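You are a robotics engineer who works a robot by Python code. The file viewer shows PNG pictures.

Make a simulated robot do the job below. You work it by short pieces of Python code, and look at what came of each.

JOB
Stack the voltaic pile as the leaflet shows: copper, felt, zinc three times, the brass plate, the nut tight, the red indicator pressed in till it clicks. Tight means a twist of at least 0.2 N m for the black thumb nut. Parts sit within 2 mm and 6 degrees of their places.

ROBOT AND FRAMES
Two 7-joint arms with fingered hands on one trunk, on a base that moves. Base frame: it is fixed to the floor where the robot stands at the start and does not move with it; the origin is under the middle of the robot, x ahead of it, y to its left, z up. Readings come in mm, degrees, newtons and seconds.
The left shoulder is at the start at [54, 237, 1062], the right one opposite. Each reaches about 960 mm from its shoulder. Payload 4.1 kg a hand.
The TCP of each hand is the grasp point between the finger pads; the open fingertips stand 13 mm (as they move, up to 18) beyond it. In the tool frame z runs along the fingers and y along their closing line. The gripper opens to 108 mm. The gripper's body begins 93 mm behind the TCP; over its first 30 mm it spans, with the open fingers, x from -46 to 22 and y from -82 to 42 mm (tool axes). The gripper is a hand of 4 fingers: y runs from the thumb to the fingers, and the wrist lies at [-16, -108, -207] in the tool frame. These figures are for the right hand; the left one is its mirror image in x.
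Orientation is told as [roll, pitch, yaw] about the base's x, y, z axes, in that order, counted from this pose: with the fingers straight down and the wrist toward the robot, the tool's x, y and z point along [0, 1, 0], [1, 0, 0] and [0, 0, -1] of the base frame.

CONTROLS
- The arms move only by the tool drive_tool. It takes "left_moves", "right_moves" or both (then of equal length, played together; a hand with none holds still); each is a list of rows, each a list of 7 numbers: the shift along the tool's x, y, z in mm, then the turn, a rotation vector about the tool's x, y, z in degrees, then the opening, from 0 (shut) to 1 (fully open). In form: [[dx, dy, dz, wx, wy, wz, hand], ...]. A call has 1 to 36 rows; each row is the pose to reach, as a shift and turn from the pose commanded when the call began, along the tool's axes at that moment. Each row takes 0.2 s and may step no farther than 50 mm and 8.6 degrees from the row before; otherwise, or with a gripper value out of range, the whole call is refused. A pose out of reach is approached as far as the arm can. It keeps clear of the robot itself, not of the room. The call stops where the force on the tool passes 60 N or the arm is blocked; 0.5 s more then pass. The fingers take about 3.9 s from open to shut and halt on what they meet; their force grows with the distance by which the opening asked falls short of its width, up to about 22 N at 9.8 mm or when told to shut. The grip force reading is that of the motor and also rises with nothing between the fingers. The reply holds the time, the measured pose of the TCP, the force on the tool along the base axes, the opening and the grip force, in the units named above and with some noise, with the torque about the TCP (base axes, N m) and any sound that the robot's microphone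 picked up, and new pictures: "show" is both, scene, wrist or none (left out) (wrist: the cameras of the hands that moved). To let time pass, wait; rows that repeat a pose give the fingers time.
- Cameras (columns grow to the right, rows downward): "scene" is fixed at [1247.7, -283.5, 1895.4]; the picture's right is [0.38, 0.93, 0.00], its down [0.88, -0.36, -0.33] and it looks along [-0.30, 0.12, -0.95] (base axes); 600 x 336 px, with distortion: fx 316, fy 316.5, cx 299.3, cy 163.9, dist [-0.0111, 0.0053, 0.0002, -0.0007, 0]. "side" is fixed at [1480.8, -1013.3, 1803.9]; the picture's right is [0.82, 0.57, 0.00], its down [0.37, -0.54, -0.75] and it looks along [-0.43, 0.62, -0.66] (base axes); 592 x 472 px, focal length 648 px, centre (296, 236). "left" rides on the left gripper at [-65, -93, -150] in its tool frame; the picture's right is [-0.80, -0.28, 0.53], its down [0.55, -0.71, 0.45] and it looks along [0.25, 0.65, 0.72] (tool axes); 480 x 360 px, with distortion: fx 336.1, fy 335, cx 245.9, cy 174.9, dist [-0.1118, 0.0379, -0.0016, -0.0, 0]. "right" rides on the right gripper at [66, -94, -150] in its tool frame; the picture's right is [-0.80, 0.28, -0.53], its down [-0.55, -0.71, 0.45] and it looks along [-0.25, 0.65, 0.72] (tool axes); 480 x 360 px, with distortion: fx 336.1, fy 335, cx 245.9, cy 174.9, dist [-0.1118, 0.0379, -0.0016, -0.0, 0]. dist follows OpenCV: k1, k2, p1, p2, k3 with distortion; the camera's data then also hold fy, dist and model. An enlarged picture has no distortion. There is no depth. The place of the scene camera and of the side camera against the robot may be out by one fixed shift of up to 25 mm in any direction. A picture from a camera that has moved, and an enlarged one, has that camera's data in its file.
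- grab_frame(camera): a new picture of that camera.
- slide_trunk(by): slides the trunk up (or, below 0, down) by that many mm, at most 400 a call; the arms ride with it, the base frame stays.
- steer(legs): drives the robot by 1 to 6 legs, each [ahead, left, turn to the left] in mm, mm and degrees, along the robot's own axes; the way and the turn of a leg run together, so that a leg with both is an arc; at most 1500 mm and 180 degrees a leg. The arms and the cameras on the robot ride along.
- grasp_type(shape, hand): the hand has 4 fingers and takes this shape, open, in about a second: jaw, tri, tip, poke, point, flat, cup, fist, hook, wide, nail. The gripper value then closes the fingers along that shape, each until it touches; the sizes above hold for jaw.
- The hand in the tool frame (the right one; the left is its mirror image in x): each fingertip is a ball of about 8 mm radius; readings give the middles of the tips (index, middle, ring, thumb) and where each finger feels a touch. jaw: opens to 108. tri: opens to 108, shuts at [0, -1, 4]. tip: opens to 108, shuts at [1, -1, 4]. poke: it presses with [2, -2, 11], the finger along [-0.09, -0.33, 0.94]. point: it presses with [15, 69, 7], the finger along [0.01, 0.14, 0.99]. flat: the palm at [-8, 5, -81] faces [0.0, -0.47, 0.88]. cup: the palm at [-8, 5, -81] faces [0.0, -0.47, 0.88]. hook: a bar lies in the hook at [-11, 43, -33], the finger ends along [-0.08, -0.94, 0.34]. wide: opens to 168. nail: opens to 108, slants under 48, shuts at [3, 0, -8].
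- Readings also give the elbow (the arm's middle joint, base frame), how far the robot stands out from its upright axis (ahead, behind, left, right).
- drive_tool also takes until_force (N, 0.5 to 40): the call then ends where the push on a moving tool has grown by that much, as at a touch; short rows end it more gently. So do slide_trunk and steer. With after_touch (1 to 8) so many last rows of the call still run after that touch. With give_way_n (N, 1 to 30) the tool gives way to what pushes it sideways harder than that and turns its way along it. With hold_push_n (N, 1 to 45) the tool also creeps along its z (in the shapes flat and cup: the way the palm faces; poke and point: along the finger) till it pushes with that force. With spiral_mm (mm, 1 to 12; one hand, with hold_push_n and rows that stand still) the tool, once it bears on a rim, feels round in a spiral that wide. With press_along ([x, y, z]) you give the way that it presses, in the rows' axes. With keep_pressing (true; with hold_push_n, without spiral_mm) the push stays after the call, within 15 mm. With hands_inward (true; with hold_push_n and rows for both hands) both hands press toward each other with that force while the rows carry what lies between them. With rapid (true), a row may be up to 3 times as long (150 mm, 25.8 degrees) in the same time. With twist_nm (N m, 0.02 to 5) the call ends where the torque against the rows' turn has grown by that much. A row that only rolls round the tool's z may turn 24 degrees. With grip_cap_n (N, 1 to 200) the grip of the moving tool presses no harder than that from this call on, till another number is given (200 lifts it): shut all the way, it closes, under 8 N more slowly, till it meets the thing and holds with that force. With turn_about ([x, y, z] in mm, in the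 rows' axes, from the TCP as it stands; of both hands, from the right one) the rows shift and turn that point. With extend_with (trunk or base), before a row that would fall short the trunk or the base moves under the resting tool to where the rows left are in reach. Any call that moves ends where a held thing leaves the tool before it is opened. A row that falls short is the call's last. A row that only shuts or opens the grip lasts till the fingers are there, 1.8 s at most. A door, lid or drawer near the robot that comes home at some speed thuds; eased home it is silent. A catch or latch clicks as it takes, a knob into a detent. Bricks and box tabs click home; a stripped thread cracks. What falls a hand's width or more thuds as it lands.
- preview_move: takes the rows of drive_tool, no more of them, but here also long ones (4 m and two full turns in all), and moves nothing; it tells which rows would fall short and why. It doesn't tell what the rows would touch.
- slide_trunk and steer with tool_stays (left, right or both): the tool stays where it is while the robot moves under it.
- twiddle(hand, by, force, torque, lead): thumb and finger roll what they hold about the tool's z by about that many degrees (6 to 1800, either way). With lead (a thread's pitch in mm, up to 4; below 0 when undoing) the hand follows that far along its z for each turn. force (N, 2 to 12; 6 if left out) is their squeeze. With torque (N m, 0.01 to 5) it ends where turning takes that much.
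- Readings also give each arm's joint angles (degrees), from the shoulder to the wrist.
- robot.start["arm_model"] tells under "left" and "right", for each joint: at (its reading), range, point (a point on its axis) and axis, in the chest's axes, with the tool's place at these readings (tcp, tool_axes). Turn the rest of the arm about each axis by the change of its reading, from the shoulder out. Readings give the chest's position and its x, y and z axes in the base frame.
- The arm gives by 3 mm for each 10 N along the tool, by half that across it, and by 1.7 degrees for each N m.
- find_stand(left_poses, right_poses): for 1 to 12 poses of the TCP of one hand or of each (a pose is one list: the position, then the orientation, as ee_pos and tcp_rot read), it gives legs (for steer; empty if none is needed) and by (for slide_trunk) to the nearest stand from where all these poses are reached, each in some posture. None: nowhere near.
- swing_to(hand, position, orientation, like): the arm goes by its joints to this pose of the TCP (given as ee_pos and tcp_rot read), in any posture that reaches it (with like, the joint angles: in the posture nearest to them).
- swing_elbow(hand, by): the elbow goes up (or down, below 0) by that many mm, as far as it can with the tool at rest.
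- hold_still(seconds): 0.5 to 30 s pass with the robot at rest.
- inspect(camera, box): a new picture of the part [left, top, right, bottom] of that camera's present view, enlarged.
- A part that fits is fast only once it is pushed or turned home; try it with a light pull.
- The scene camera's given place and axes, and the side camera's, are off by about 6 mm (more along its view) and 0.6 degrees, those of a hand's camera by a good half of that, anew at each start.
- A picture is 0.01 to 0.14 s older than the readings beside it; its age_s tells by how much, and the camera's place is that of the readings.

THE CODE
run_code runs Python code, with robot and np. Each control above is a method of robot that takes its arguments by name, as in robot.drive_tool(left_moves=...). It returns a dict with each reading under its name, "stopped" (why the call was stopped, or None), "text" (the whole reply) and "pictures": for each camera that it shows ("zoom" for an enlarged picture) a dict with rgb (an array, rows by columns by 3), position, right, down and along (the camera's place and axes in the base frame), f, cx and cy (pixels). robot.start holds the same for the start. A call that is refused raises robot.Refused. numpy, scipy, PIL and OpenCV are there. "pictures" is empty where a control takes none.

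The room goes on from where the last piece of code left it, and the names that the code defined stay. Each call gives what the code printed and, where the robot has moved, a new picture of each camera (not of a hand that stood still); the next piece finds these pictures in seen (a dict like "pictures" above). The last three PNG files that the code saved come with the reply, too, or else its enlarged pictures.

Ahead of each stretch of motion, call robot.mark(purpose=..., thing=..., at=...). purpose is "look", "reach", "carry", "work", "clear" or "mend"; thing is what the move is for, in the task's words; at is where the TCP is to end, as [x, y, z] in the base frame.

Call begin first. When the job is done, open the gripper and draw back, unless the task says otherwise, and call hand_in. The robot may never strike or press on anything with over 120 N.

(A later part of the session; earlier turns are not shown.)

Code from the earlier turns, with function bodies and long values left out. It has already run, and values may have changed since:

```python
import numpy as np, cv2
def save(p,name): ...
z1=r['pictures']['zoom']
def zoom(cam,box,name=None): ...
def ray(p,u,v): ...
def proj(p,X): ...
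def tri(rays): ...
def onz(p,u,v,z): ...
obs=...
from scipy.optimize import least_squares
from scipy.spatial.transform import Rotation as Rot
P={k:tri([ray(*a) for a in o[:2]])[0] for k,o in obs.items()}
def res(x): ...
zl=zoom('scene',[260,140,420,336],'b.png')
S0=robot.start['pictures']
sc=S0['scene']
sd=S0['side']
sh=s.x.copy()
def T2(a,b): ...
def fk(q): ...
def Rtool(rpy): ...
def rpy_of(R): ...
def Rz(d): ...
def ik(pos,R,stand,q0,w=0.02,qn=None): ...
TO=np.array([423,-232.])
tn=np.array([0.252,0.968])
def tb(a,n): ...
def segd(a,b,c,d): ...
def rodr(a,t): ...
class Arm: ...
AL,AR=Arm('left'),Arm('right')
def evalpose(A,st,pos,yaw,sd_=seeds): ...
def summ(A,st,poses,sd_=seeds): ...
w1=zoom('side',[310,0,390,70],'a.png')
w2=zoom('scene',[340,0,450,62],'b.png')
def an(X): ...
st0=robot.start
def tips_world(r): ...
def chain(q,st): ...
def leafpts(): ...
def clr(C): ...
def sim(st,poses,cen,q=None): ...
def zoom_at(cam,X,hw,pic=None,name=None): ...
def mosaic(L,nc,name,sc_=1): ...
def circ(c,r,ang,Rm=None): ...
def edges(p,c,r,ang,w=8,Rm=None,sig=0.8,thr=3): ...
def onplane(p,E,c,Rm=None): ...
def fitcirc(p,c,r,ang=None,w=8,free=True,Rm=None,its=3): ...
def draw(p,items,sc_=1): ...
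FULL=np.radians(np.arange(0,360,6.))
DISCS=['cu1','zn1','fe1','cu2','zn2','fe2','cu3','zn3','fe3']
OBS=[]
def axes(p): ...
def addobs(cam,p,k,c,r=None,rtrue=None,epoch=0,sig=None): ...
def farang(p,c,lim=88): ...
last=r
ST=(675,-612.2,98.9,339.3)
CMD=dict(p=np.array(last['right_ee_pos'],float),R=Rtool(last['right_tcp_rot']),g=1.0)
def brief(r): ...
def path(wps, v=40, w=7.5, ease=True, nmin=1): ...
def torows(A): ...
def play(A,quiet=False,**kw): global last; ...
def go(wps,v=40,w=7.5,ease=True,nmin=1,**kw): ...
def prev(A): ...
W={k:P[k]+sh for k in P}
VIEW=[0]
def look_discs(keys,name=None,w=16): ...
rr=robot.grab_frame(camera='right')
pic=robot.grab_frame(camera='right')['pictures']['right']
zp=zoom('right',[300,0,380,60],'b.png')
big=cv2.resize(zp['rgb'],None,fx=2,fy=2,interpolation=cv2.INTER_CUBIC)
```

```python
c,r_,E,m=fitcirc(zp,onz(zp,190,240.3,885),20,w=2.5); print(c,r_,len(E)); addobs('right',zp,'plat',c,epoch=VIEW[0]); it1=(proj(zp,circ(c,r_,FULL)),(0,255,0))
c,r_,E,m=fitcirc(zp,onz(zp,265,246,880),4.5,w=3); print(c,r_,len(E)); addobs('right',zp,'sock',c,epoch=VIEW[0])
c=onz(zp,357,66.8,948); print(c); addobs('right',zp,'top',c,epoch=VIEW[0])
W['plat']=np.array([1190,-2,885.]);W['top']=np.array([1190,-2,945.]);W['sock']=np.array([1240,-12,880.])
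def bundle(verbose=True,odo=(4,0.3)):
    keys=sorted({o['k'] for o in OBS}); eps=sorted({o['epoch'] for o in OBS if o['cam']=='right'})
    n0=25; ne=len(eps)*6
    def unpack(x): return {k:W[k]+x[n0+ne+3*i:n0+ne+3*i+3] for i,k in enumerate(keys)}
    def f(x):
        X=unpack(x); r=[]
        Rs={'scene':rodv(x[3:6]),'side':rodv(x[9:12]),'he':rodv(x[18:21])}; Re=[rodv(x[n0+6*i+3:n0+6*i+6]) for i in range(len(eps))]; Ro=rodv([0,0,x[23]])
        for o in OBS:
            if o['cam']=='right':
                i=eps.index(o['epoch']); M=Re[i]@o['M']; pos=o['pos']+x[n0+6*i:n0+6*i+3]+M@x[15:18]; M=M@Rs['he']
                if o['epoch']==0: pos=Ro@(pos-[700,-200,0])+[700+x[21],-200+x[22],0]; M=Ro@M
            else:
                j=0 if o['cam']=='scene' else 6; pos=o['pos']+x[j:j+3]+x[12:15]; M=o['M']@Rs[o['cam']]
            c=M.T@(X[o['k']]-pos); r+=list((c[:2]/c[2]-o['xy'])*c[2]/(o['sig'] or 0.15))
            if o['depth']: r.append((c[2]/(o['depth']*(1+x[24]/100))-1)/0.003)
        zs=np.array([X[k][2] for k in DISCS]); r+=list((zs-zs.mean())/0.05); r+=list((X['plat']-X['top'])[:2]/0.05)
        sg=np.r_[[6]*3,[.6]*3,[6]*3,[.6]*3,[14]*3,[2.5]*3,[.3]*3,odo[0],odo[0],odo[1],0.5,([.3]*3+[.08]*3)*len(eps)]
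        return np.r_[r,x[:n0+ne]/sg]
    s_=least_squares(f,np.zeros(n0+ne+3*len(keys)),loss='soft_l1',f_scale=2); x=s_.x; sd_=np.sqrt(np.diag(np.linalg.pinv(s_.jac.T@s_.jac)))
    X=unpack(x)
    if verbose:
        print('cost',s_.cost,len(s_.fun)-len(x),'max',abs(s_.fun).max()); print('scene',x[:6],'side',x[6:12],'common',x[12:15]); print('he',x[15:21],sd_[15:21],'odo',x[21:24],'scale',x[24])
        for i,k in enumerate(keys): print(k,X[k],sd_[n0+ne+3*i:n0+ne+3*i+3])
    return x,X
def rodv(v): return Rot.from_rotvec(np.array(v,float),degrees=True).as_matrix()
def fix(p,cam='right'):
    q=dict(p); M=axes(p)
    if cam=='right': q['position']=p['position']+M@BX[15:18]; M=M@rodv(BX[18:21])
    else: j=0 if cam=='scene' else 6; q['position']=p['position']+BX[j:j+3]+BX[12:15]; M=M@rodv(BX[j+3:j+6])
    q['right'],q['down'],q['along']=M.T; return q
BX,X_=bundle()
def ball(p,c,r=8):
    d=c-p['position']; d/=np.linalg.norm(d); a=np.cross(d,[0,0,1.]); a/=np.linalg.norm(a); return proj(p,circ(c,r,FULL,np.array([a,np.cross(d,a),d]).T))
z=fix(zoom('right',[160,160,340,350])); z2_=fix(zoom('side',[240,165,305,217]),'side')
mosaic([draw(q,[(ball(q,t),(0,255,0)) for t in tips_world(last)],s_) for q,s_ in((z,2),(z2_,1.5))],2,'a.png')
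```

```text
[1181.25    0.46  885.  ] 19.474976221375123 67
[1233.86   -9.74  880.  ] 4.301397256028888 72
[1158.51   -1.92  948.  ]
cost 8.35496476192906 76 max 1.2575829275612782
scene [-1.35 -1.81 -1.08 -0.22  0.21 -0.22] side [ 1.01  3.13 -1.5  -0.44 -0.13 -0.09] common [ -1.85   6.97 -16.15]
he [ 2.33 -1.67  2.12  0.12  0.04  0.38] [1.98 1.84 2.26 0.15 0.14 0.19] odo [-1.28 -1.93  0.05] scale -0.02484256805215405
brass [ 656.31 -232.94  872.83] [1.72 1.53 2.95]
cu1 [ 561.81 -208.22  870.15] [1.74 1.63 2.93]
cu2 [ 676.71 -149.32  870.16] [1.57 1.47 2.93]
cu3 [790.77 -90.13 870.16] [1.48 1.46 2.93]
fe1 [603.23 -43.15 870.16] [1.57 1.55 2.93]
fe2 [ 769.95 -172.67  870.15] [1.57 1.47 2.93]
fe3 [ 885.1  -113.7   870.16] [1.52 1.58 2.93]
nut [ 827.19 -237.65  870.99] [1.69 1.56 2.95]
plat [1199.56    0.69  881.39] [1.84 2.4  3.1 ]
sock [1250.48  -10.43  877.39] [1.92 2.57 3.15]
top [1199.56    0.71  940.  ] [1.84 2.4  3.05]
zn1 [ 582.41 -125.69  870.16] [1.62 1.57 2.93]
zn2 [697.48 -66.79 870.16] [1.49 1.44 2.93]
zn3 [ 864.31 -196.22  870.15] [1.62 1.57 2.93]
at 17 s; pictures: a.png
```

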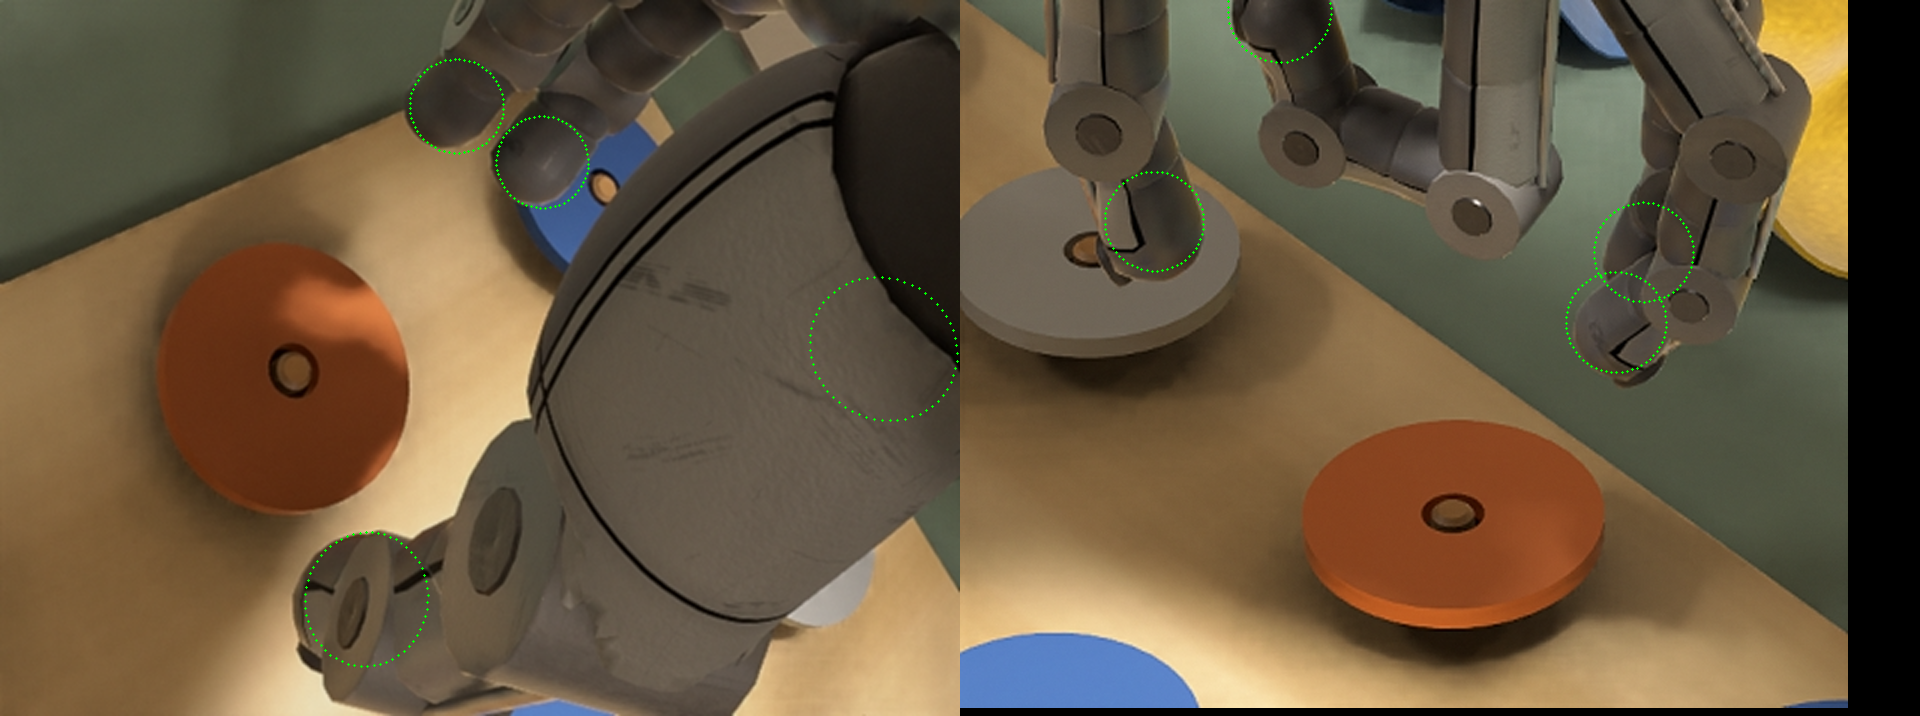

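```python
W.update(X_)
def unfix_point(praw,pf,c):
    return praw['position']+axes(praw)@(axes(pf).T@(c-pf['position']))
def fitball(praw,cam,t,a0,a1,w=10):
    pf=fix(praw,cam); d=t-pf['position']; d/=np.linalg.norm(d); a=pf['right']-d*(pf['right']@d); a/=np.linalg.norm(a); Rm=np.array([a,np.cross(d,a),d]).T
    c,r_,E,m=fitcirc(pf,t,8,np.radians(np.arange(a0,a1,4.)),w=w,Rm=Rm,its=4)
    print(cam,c-t,round(r_,2),len(E),round(m,2))
    return unfix_point(praw,pf,c),draw(pf,[(proj(pf,circ(c,r_,FULL,Rm)),(0,255,0)),(E,(255,0,0))])
tw=tips_world(last); pic=robot.grab_frame(camera='right')['pictures']['right']; ims=[];TB=[]
for cam,i,a0,a1,hw in [('right',0,30,215,40),('right',1,40,200,40),('right',3,150,250,40),('side',3,-20,95,14),('side',1,100,220,14)]:
    p=zoom_at(cam,tw[i],hw,fix(pic) if cam=='right' else fix(sd,'side'))
    c,im=fitball(p,cam,tw[i],a0,a1,w=16); ims.append(im); TB.append((cam,p,i,c))
mosaic(ims,3,'a.png')
```

```text
right [-0.73  1.14 -0.74] 7.44 47 0.05
right [-0.87  0.66 -0.95] 7.32 40 0.05
right [-0.65  1.41 -0.74] 7.01 25 0.05
side [ 0.41 -0.88 -1.26] 7.99 29 0.04
side [ 0.44 -0.75 -1.13] 7.01 30 0.03
at 17 s; pictures: a.png
```

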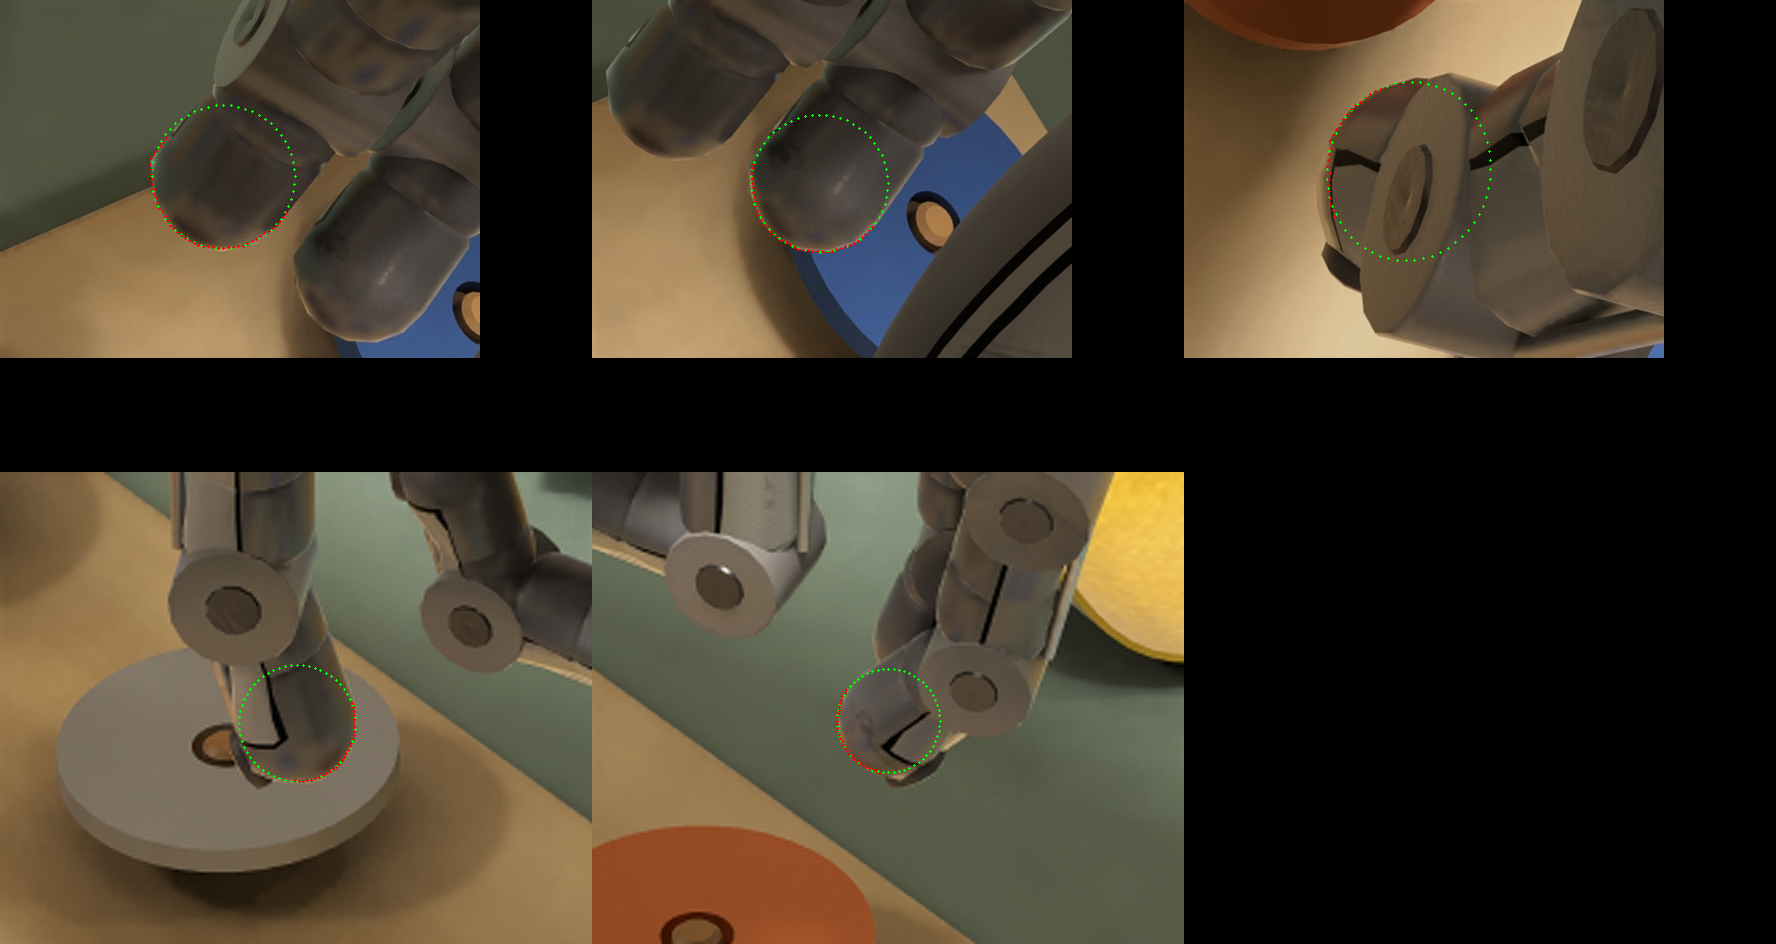

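```python
KNOWN={}
for cam,p,i,c in TB:
    if cam=='right' and i==3: continue
    k='tip%d'%i; KNOWN[k]=tw[i].copy(); W[k]=tw[i].copy(); addobs(cam,p,k,c,epoch=VIEW[0],sig=0.4)
PRI=[]
def bundle(verbose=True,odo=(3,0.2)):
    keys=sorted({o['k'] for o in OBS}); eps=sorted({o['epoch'] for o in OBS if o['cam']=='right'})
    n0=25; ne=len(eps)*6
    def unpack(x): return {k:W[k]+x[n0+ne+3*i:n0+ne+3*i+3] for i,k in enumerate(keys)}
    def f(x):
        X=unpack(x); r=[]
        Rs={'scene':rodv(x[3:6]),'side':rodv(x[9:12]),'he':rodv(x[18:21])}; Re=[rodv(x[n0+6*i+3:n0+6*i+6]) for i in range(len(eps))]; Ro=rodv([0,0,x[23]])
        for o in OBS:
            if o['cam']=='right':
                i=eps.index(o['epoch']); M=Re[i]@o['M']; pos=o['pos']+x[n0+6*i:n0+6*i+3]+M@x[15:18]; M=M@Rs['he']
                if o['epoch']==0: pos=Ro@(pos-[700,-200,0])+[700+x[21],-200+x[22],0]; M=Ro@M
            else:
                j=0 if o['cam']=='scene' else 6; pos=o['pos']+x[j:j+3]+x[12:15]; M=o['M']@Rs[o['cam']]
            c=M.T@(X[o['k']]-pos); r+=list((c[:2]/c[2]-o['xy'])*c[2]/(o['sig'] or 0.15))
            if o['depth']: r.append((c[2]/(o['depth']*(1+x[24]/100))-1)/0.003)
        zs=np.array([X[k][2] for k in DISCS]); r+=list((zs-zs.mean())/0.05); r+=list((X['plat']-X['top'])[:2]/0.05)
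        for k in KNOWN: r+=list((X[k]-KNOWN[k])/0.4)
        for k,j,v,s2 in PRI: r.append((X[k][j]-v)/s2)
        sg=np.r_[[6]*3,[.6]*3,[6]*3,[.6]*3,[14]*3,[2.5]*3,[.3]*3,odo[0],odo[0],odo[1],0.3,([.3]*3+[.08]*3)*len(eps)]
        return np.r_[r,x[:n0+ne]/sg]
    s_=least_squares(f,np.zeros(n0+ne+3*len(keys)),loss='soft_l1',f_scale=2); x=s_.x; sd_=np.sqrt(np.diag(np.linalg.pinv(s_.jac.T@s_.jac)))
    X=unpack(x)
    if verbose:
        print('cost',s_.cost,len(s_.fun)-len(x),'max',abs(s_.fun).max()); print('he',x[15:21],sd_[15:21],'odo',x[21:24],'scale',x[24])
        for i,k in enumerate(keys): print(k,X[k],sd_[n0+ne+3*i:n0+ne+3*i+3])
    return x,X
BX,X_=bundle(); W.update(X_); print(KNOWN)
def T3(a,b): return tri([ray(fix(a[0],'scene'),*a[1:]),ray(fix(b[0],'side'),*b[1:])])
for k in('corner','corner2','led','peg'): print(k,T3(*obs[k][:2]))
LT0=T3((zl,283.5,21),(z1,223,11))[0];LT1=T3((zl,302,328),(z1,520,227))[0];LB0=T3((zl,194,69),(z1,116,226))[0]; print(LT0,LT1,LB0); LP=leafpts()
for a,b in [((w1,349,53),(w2,396,134)),((w1,328,377),(w2,324,285))]: print('wall',an(T3(b,a)[0]))
print(an(W['plat']), [an(onz(fix(sc,'scene'),u,v,850)) for u,v in((361,46),(400,200),(433,335))])
```

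```text
cost 9.66035827145605 84 max 1.419012619601746
he [ 3.55 -2.23  1.04  0.1   0.06  0.42] [0.73 0.68 0.75 0.13 0.14 0.17] odo [-1.1  -1.51  0.04] scale -0.09393884996631385
brass [ 656.4  -233.06  874.8 ] [0.79 0.73 0.59]
cu1 [ 561.99 -208.26  872.11] [0.81 1.   0.46]
cu2 [ 676.86 -149.51  872.12] [0.55 0.61 0.46]
cu3 [790.91 -90.48 872.12] [0.38 0.37 0.45]
fe1 [603.53 -43.34 872.12] [0.63 0.87 0.46]
fe2 [ 770.02 -172.94  872.11] [0.52 0.42 0.46]
fe3 [ 885.16 -114.11  872.12] [0.44 0.48 0.45]
nut [ 827.17 -237.93  872.97] [0.73 0.5  0.59]
plat [1199.5    -0.15  883.4 ] [1.   1.54 1.03]
sock [1250.36  -11.31  879.42] [1.1  1.72 1.15]
tip0 [817.03 -71.4  923.9 ] [0.37 0.35 0.38]
tip1 [823.77 -89.13 923.53] [0.34 0.33 0.35]
tip3 [ 747.18 -110.78  924.18] [0.36 0.37 0.37]
top [1199.5    -0.13  941.96] [1.   1.54 1.  ]
zn1 [ 582.65 -125.81  872.12] [0.66 0.92 0.46]
zn2 [697.71 -67.07 872.12] [0.45 0.55 0.45]
zn3 [ 864.3  -196.56  872.11] [0.59 0.48 0.46]
{'tip0': array([816.93, -71.66, 923.82]), 'tip1': array([823.79, -89.06, 923.56]), 'tip3': array([ 747.26, -110.64,  924.27])}
corner (array([ 881.14, -329.11,  856.8 ]), [0.0, 0.0])
corner2 (array([ 503.39, -233.8 ,  856.28]), [0.1, 0.1])
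led (array([ 843.1 , -278.64,  891.15]), [0.2, 0.2])
peg (array([ 749.31, -255.29,  871.21]), [0.0, 0.0])
[1004.84  -91.1  1114.94] [1399.05 -239.32 1112.69] [ 952.46 -233.21  855.12]
wall [ 234.  545. 1208.]
wall [ 235.  544. 1095.]
[693. 420. 883.] [array([  4., 519., 850.]), array([629., 528., 850.]), array([1034.,  531.,  850.])]
at 17 s; pictures: none, as the robot has not moved
```

```python
def sync(): CMD.update(p=np.array(last['right_ee_pos'],float))
GOFF=np.array([-0.6,0.6,3.5])
def grasp_pos(k,yaw,dz=-2): return W[k]+[0,0,dz]-Rtool([0,0,yaw])@GOFF
sync(); CMD['R']=Rtool([0,0,20])
g=grasp_pos('cu3',20); print(g)
r=go([(g+[0,0,18],20,0.58),(g,20,0.58)],v=20)
z=fix(zoom('right',[160,150,340,350],'a.png')); z2_=fix(zoom('side',[240,170,310,226],'b.png'),'side')
```

```text
[790.14 -90.12 873.62]
t 18.8 pos [792.7, -88.7, 873.9] rot [-0.2, -0.1, 20.1] F [0.0, 0.4, -0.1] T [-0.01, 0.02, -0.02] w 63.3 ff 0.1 stopped None
   cmd [790.14 -90.12 873.62] [ 0.  0. 20.] q [  62.   35.  -94.   90. -128.   96.  -23.] sw 77 clr [160, 144, 134, 297, 194] tips [[8.7, 38.7, 3.6], [-10.2, 39.2, 4.2], [-27.2, -8.7, -60.2], [-4.8, -39.0, 3.0]]
    {"right joints allow a turn about the tool's z of": [270.0, -80.0]}
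at 19 s; pictures: scene, right, side, a.png, b.png
```

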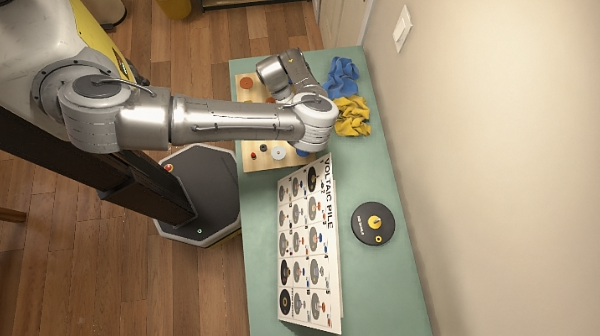

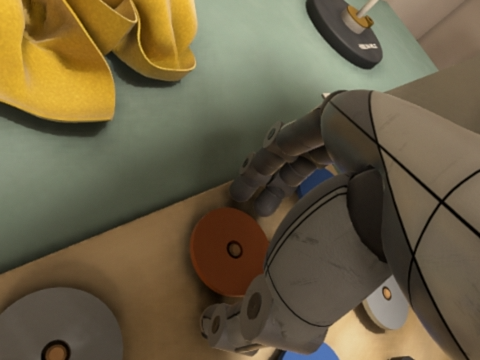

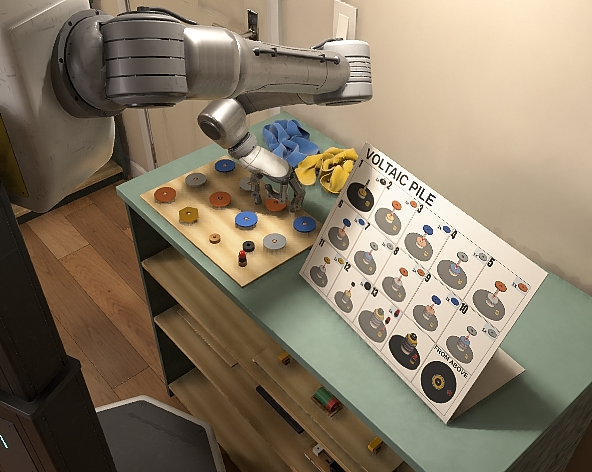

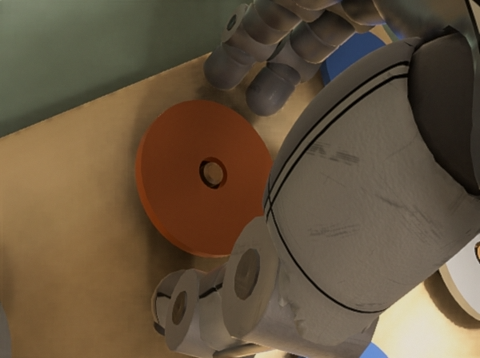

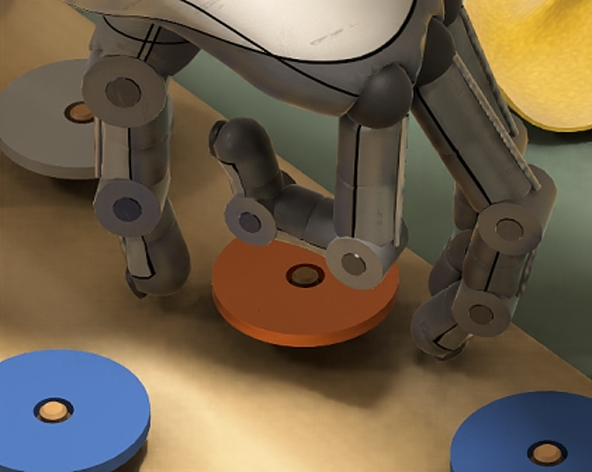

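```python
def handpic(X,hw=45):
    pic=fix(robot.grab_frame(camera='right')['pictures']['right']); return zoom_at('right',X,hw,pic)
CAMT=None
def tool_from_cam(p):
    Rt=axes(p)@CAMR.T; return p['position']-Rt@CAMP,Rt
p=handpic(W['cu3'],70); Rt=Rtool(last['right_tcp_rot']); CAMP=Rt.T@(p['position']-last['right_ee_pos']); CAMR=Rt.T@axes(p); print(CAMP,CAMR.T)
Rt0=Rtool(st0['right_tcp_rot']); print(Rt0.T@(S0['right']['position']-st0['right_ee_pos']))
pf=fix(p); c,r_,E,m=fitcirc(pf,W['cu3'],25,np.radians(np.arange(-10,95,3.)),free=False); print(c,c-W['cu3'],len(E),m)
c2,r2,E2,m2=fitcirc(pf,c,5.25,w=3); print(c2,r2,len(E2))
save(draw(pf,[(proj(pf,circ(c,25,FULL)),(0,255,0)),(proj(pf,circ(c2,r2,FULL[::3])),(0,255,0))],2),'a.png')
look_discs(['zn2'])
```

```text
[  64.89  -94.96 -148.79] [[-0.8   0.28 -0.53]
 [-0.55 -0.71  0.45]
 [-0.25  0.65  0.72]]
[  64.92  -92.26 -148.81]
[789.56 -89.78 872.12] [-1.34  0.7   0.  ] 35 0.033499422960350245
[789.71 -89.65 872.12] 5.160704438039665 72
zn2 [693.01 -66.24 872.12] [-4.7   0.82  0.  ] 24.52 31 0.03 [ 680.8  -60.  1022.3]
at 19 s; pictures: a.png
```

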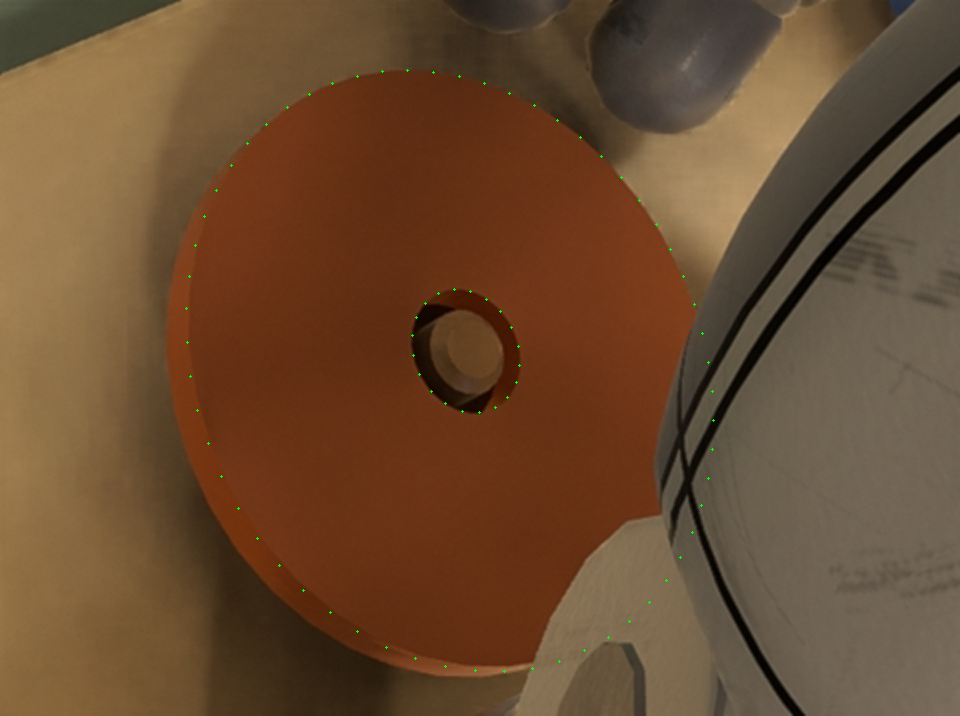

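```python
Rt0=np.array(st0['chest axes']).T@AR.ax
CAMR=Rot.from_matrix(Rt0).as_matrix().T@axes(S0['right']); CAMP=np.array([66,-94,-150.])
def pose():
    p=robot.grab_frame(camera='right')['pictures']['right']; return tool_from_cam(p)
done=set()
for o in OBS:
    if o['cam']=='right' and o['epoch'] not in done:
        done.add(o['epoch']); Rt=o['M']@CAMR.T; print(o['epoch'],o['pos']-Rt@CAMP,rpy_of(Rt))
        if o['epoch']==2: t2,R2=o['pos']-Rt@CAMP,Rt
for i in range(3): t,R=pose(); print(t,rpy_of(R))
tips2=np.array([[8.8, 39.4, 3.6], [-9.9, 39.9, 3.9], [-27.2, -8.7, -60.2], [-4.0, -39.4, 2.9]])
for i in (0,1,3): KNOWN['tip%d'%i]=t2+R2@tips2[i]
addobs('right',p,'cu3',unfix_point(p,pf,c2),epoch=VIEW[0])
BX,X_=bundle(); W.update(X_)
print('disc mid in tool',R.T@(W['cu3']-[0,0,2]-t))
```

```text
0 [ 560.45 -292.24 1137.21] [ 0.01 -0.01  0.02]
1 [ 799.83  -78.22 1121.36] [-0.15  0.19 49.86]
2 [784.72 -93.61 927.09] [-0.39 -0.2  20.12]
3 [792.55 -90.31 873.02] [-0.31 -0.22 20.06]
[792.55 -90.31 873.02] [-0.31 -0.22 20.06]
[792.55 -90.31 873.02] [-0.31 -0.22 20.06]
[792.55 -90.31 873.02] [-0.31 -0.22 20.06]
cost 12.729777674414478 89 max 2.0165071539910957
he [ 5.04 -2.84  2.05  0.09  0.02  0.37] [0.66 0.61 0.64 0.13 0.13 0.17] odo [-1.14 -0.89  0.02] scale 0.04205875625979912
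brass [ 657.96 -233.39  874.45] [0.77 0.72 0.58]
cu1 [ 563.41 -208.61  871.76] [0.77 0.99 0.44]
cu2 [ 678.4  -149.72  871.76] [0.53 0.61 0.44]
cu3 [792.55 -90.56 871.76] [0.38 0.37 0.44]
fe1 [604.92 -43.45 871.76] [0.6  0.86 0.44]
fe2 [ 771.69 -173.13  871.76] [0.52 0.42 0.44]
fe3 [ 886.93 -114.17  871.76] [0.44 0.48 0.44]
nut [ 828.94 -238.18  872.61] [0.72 0.49 0.58]
plat [1201.63    0.2   882.72] [0.92 1.52 0.94]
sock [1252.59  -10.92  878.65] [1.01 1.7  1.05]
tip0 [818.8  -71.51 923.64] [0.37 0.36 0.38]
tip1 [825.54 -89.26 923.34] [0.34 0.33 0.35]
tip3 [ 748.99 -111.09  924.03] [0.36 0.37 0.37]
top [1201.63    0.22  941.37] [0.92 1.52 0.92]
zn1 [ 584.06 -126.04  871.76] [0.62 0.91 0.44]
zn2 [699.23 -67.14 871.77] [0.44 0.55 0.44]
zn3 [ 866.09 -196.74  871.75] [0.59 0.47 0.44]
disc mid in tool [-0.22 -0.1   3.26]
at 19 s; pictures: none, as the robot has not moved
```

```python
def sync():
    t,R=pose(); CMD.update(p=t,R=R)
def brief(r):
    q=np.array(r['right_joint angles']); t,R=pose()
    print('t',r['t'],'pos',t,rpy_of(R),'err',t-CMD['p'],'F',r['right_ft_force'],'T',r['right_wrist_torque'],'w',r['right_width'],'ff',r['right_finger_force'],'stopped',r['stopped'])
    print('   q',np.round(q),'sw %.0f'%AR.swivel(q),'clr',clr(chain(q,ST)),'tips',[r['right_fingertips'][i] for i in(0,1,3)])
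    known=set(robot.start.keys())
    ex={k:v for k,v in r.items() if k not in known and not k.startswith('left') and 'joints allow' not in k}
    if ex: print('   ',ex)
def play(A,quiet=False,**kw):
    global last
    r=robot.drive_tool(right_moves=torows(A),**kw); last=r
    CMD.update(p=np.array(A[-1][:3],float),R=Rtool(A[-1][3:6]),g=float(A[-1][6]))
    if not quiet or r['stopped']: brief(r)
    sync()
    return r
def grip(g,n=1,**kw): return play([np.r_[CMD['p'],rpy_of(CMD['R']),g]]*n,**kw)
sync()
r=grip(0.35,grip_cap_n=10)
z=fix(zoom('right',[160,150,340,350],'a.png')); z2_=fix(zoom('side',[240,170,310,226],'b.png'),'side')
```

```text
t 20.1 pos [792.23 -90.36 872.9 ] [-0.28 -0.22 20.06] err [-0.32 -0.06 -0.12] F [-0.8, 0.0, 0.1] T [-0.03, -0.02, 0.0] w 42.5 ff 10.3 stopped None
   q [  62.   35.  -94.   90. -128.   96.  -23.] sw 77 clr [160, 144, 134, 297, 194] tips [[9.8, 29.2, 4.3], [-9.9, 29.1, 4.3], [-2.4, -28.5, 3.0]]
    {'right_mean force': [0.03, -0.2, -0.06], 'right_touch': [[8.2, 24.7, 3.9], [-7.5, 22.9, 4.0], None, [-0.4, -22.7, 2.9]]}
at 20 s; pictures: scene, right, side, a.png, b.png
```

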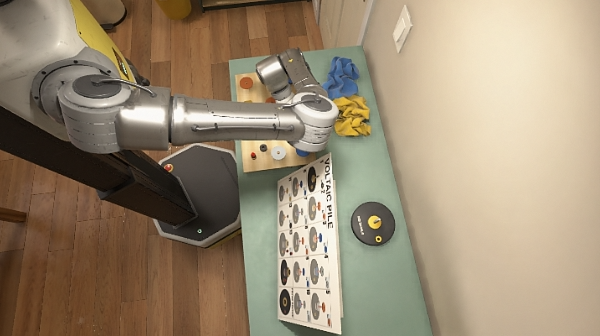

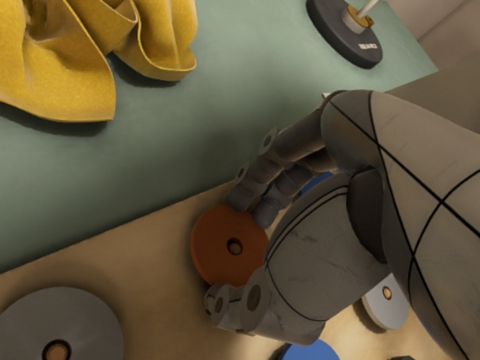

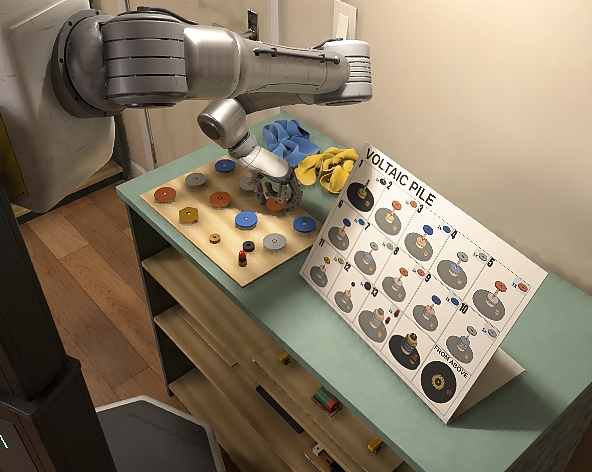

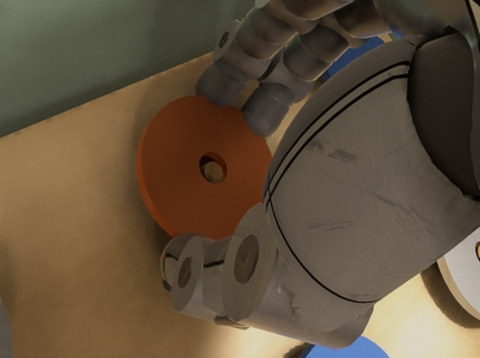

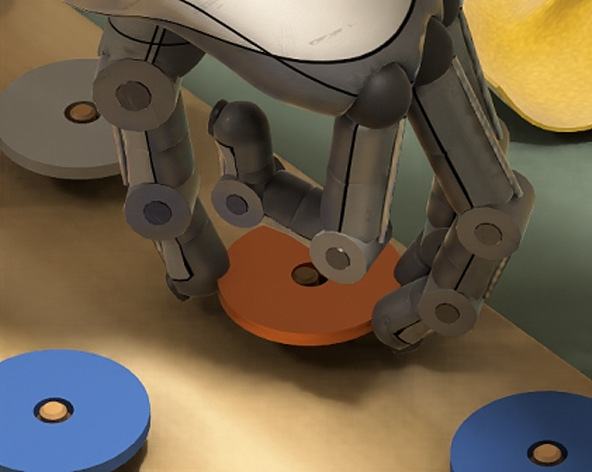

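```python
HP=np.array([[x,y,z] for x in(-51,25) for y,z in[(-55,10),(0,10),(62,10),(66,-30),(45,-80),(10,-120),(-30,-150),(-70,-100),(-65,-50)]]+[[66+dx,-94+dy,-150+dz] for dx in(-10,28) for dy in(-30,15) for dz in(-30,15)],float)
def check(A,cen=0.005,verbose=False):
    o=np.array([ST[0],ST[1],1055+ST[3]]); q=np.array(last['right_joint angles']); out=[]
    for a in A:
        R=Rtool(a[3:6]); q,e=AR.ik(Rz(ST[2]).T@(a[:3]-o),Rz(ST[2]).T@R,q,30,cen)
        H=HP@R.T+a[:3]; C=chain(q,ST)
        row=[np.min(np.linalg.norm(H[:,None]-LP[None],axis=2)),min(clr(C)),544-max(((H[:,:2]-TO)@tn).max(),((C[2:5,:2]-TO)@tn).max()+48),AR.swivel(q),e]
        out.append(row)
        if verbose: print(np.round(a[[0,1,2,5]]),np.round(row),np.round(q))
    out=np.array(out); print('rows',len(A),'hand-leaf %.0f arm-axis-leaf %.0f wall %.0f'%tuple(out.min(0)[:3]),'end sw %.0f'%out[-1,3],'e %.1f'%out[:,4].max())
    return out
p0=CMD['p'].copy()
A=path([(p0+[0,0,22],20,None),([880,0,975],8,None),([1010,45,985],-10,None),([1200,0,975],-18,None)])
check(A,verbose=True)
A2=path([(p0+[0,0,22],20,None),([880,0,975],8,None),([1010,45,985],-10,None),([1200,0,975],-18,None),([1200,0,888],-18,None)]); o_=check(A2); print(o_[-1]); prev(A2)
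```

```text
[792. -90. 884.  20.] [124. 138. 237.  77.   0.] [  63.   35.  -94.   91. -127.   96.  -23.]
[795. -86. 912.  19.] [119. 153. 230.  77.   0.] [  65.   38.  -93.   94. -125.   98.  -23.]
[814. -64. 938.  17.] [112. 167. 224.  76.   0.] [  67.   41.  -92.   94. -122.   98.  -25.]
[837. -37. 957.  14.] [ 95. 174. 198.  74.   0.] [  69.   45.  -90.   92. -120.   97.  -28.]
[864. -12. 971.  10.] [ 74. 155. 167.  73.   0.] [  69.   48.  -89.   89. -118.   97.  -31.]
[897.   9. 978.   5.] [ 57. 136. 130.  72.   0.] [  69.   50.  -89.   85. -117.   96.  -33.]
[932.  26. 981.  -0.] [ 48. 122.  94.  71.   0.] [  69.   53.  -88.   80. -115.   95.  -35.]
[970.  39. 984.  -6.] [ 56. 114.  63.  70.   0.] [  68.   55.  -87.   75. -113.   94.  -36.]
[1009.   45.  985.  -10.] [ 66. 112.  41.  69.   0.] [  67.   57.  -87.   72. -112.   93.  -38.]
[1049.   44.  985.  -13.] [ 71. 116.  28.  68.   0.] [  66.   60.  -87.   71. -111.   91.  -40.]
[1088.   39.  984.  -15.] [ 76. 127.  19.  66.   0.] [  64.   63.  -87.   69. -111.   89.  -42.]
[1127.   30.  982.  -17.] [ 85. 137.  14.  64.   0.] [  63.   67.  -87.   69. -110.   87.  -44.]
[1164.   17.  979.  -18.] [104. 139.  15.  62.   0.] [  61.   70.  -87.   69. -110.   85.  -46.]
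[1191.    5.  976.  -18.] [104. 137.  20.  61.   0.] [  59.   72.  -87.   69. -110.   83.  -47.]
[1200.   -0.  975.  -18.] [102. 135.  22.  60.   0.] [  59.   73.  -87.   69. -110.   82.  -47.]
rows 15 hand-leaf 48 arm-axis-leaf 112 wall 14 end sw 60 e 0.1
rows 18 hand-leaf 49 arm-axis-leaf 112 wall 22 end sw 57 e 0.1
[118.49 124.    22.39  56.81   0.14]
every row is in reach
right fingertips at the last pose, as now bent (base frame): [[1230.0, 1.0, 882.0], [1224.0, -18.0, 882.0], [1185.0, -23.0, 953.0], [1171.0, 8.0, 884.0]]
at 20 s; pictures: scene, side
```

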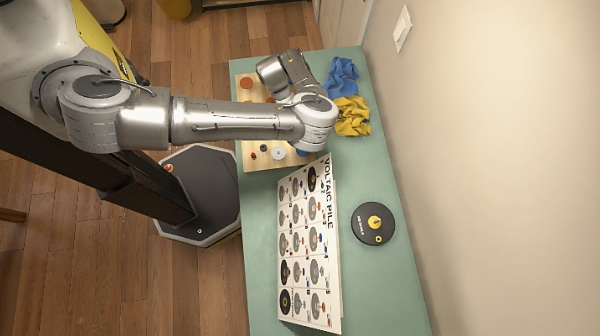

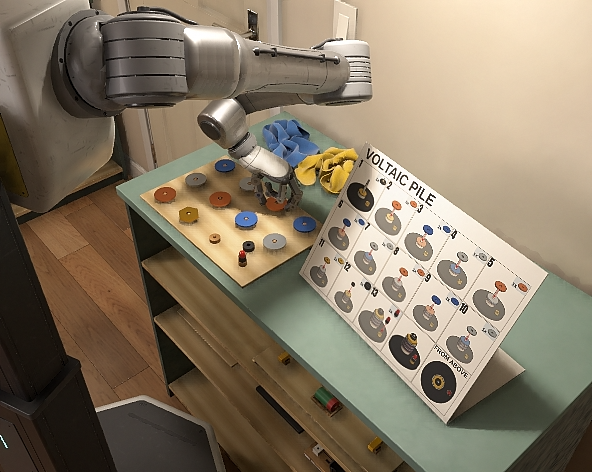

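```python
robot.mark(purpose='carry',thing='copper disc',at=[1201,0,888])
r=go([(p0+[0,0,22],20,None),([875,0,975],8,None),([1020,35,980],-7,None)],v=36)
pic=fix(robot.grab_frame(camera='right')['pictures']['right'])
save(draw(pic,[(proj(pic,circ(W['plat'],20,FULL)),(0,255,0)),(proj(pic,W['top']),(255,0,0))],2),'a.png')
zoom('side',[250,20,480,200],'b.png')
```

```text
t 21.7 pos [872.18  -2.47 975.26] [-0.15  0.62  8.74] err [-147.82  -37.47   -4.74] F [0.5, 0.2, 0.3] T [-0.03, 0.05, -0.01] w 35.8 ff 0.1 stopped stopped in row 7 (right hand): the held thing left the tool; the commanded pose is now the measured one
   q [  69.   49.  -89.   88. -118.   96.  -32.] sw 73 clr [232, 228, 182, 251, 150] tips [[8.9, 26.3, 5.4], [-10.7, 26.3, 3.5], [-2.7, -27.2, 3.1]]
    {'stopped in row 7 (right hand)': 'the held thing left the tool; the commanded pose is now the measured one'}
at 22 s; pictures: scene, right, side, a.png, b.png
```

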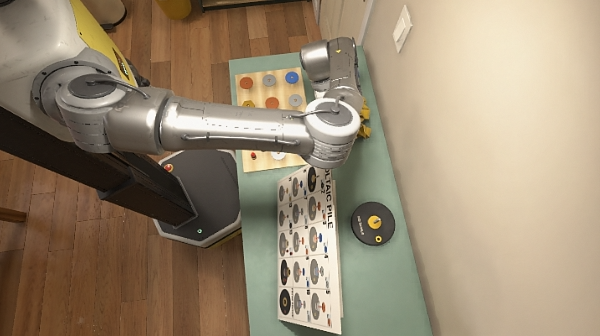

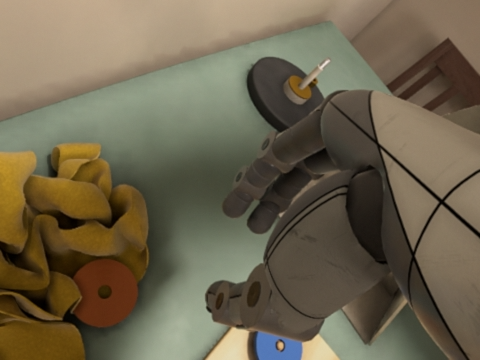

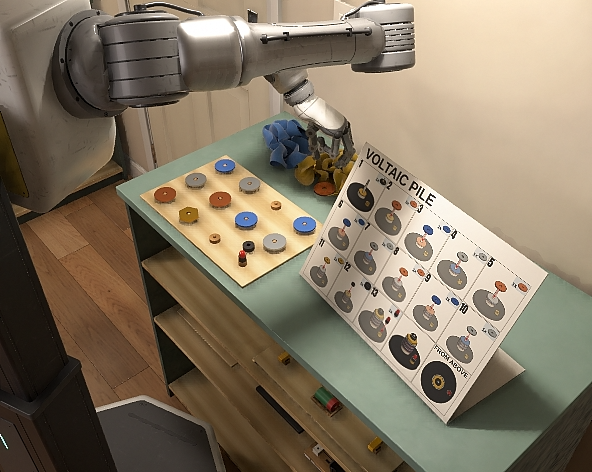

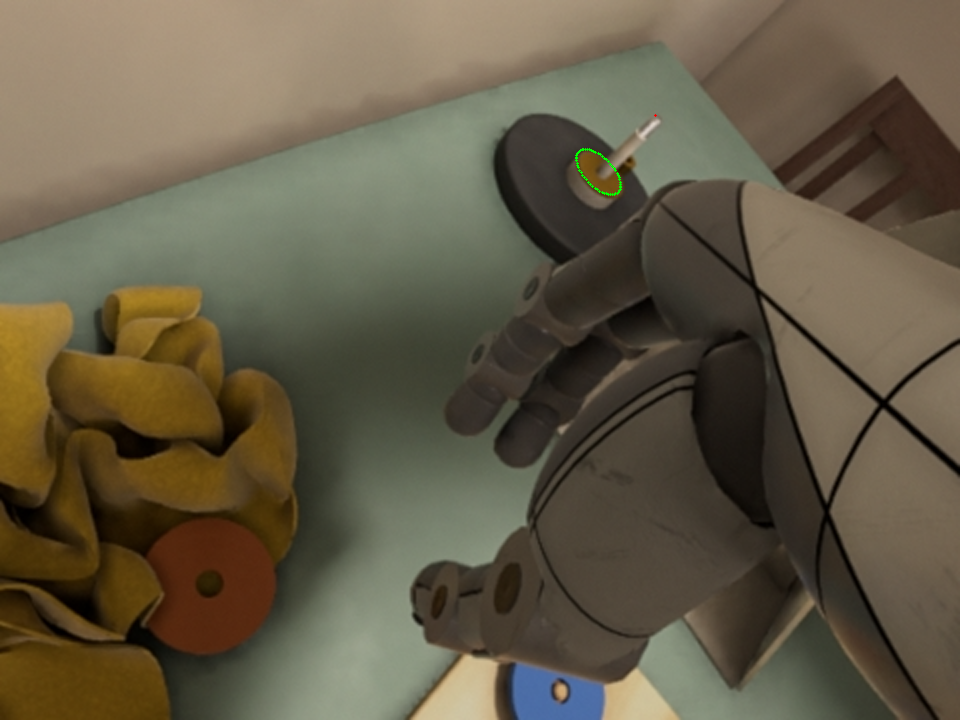

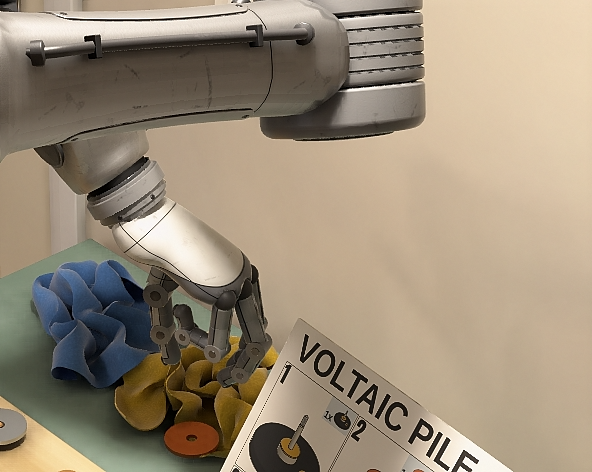

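```python
zg,zg2=z,z2_
tg=np.array([792.23,-90.36,872.9]);Rg=Rtool([-0.28,-0.22,20.06]); tp=np.array([[9.8, 29.2, 4.3], [-9.9, 29.1, 4.3], [-2.4, -28.5, 3.0]])@Rg.T+tg
c=W['cu3']
mosaic([draw(q,[(ball(q,t,7.5),(0,255,0)) for t in tp]+[(proj(q,circ(c,25,FULL)),(0,255,255)),(proj(q,circ(c-[0,0,4],25,FULL)),(255,255,0)),(proj(q,circ(c,5.2,FULL[::3])),(0,255,255))],s_) for q,s_ in((zg,2),(zg2,1.6))],2,'a.png')
d1=fix(zoom('right',[40,235,170,345],'b.png')); d2=fix(zoom('side',[295,160,355,208],'c.png'),'side')
```

```text
at 22 s; pictures: a.png, b.png, c.png
```

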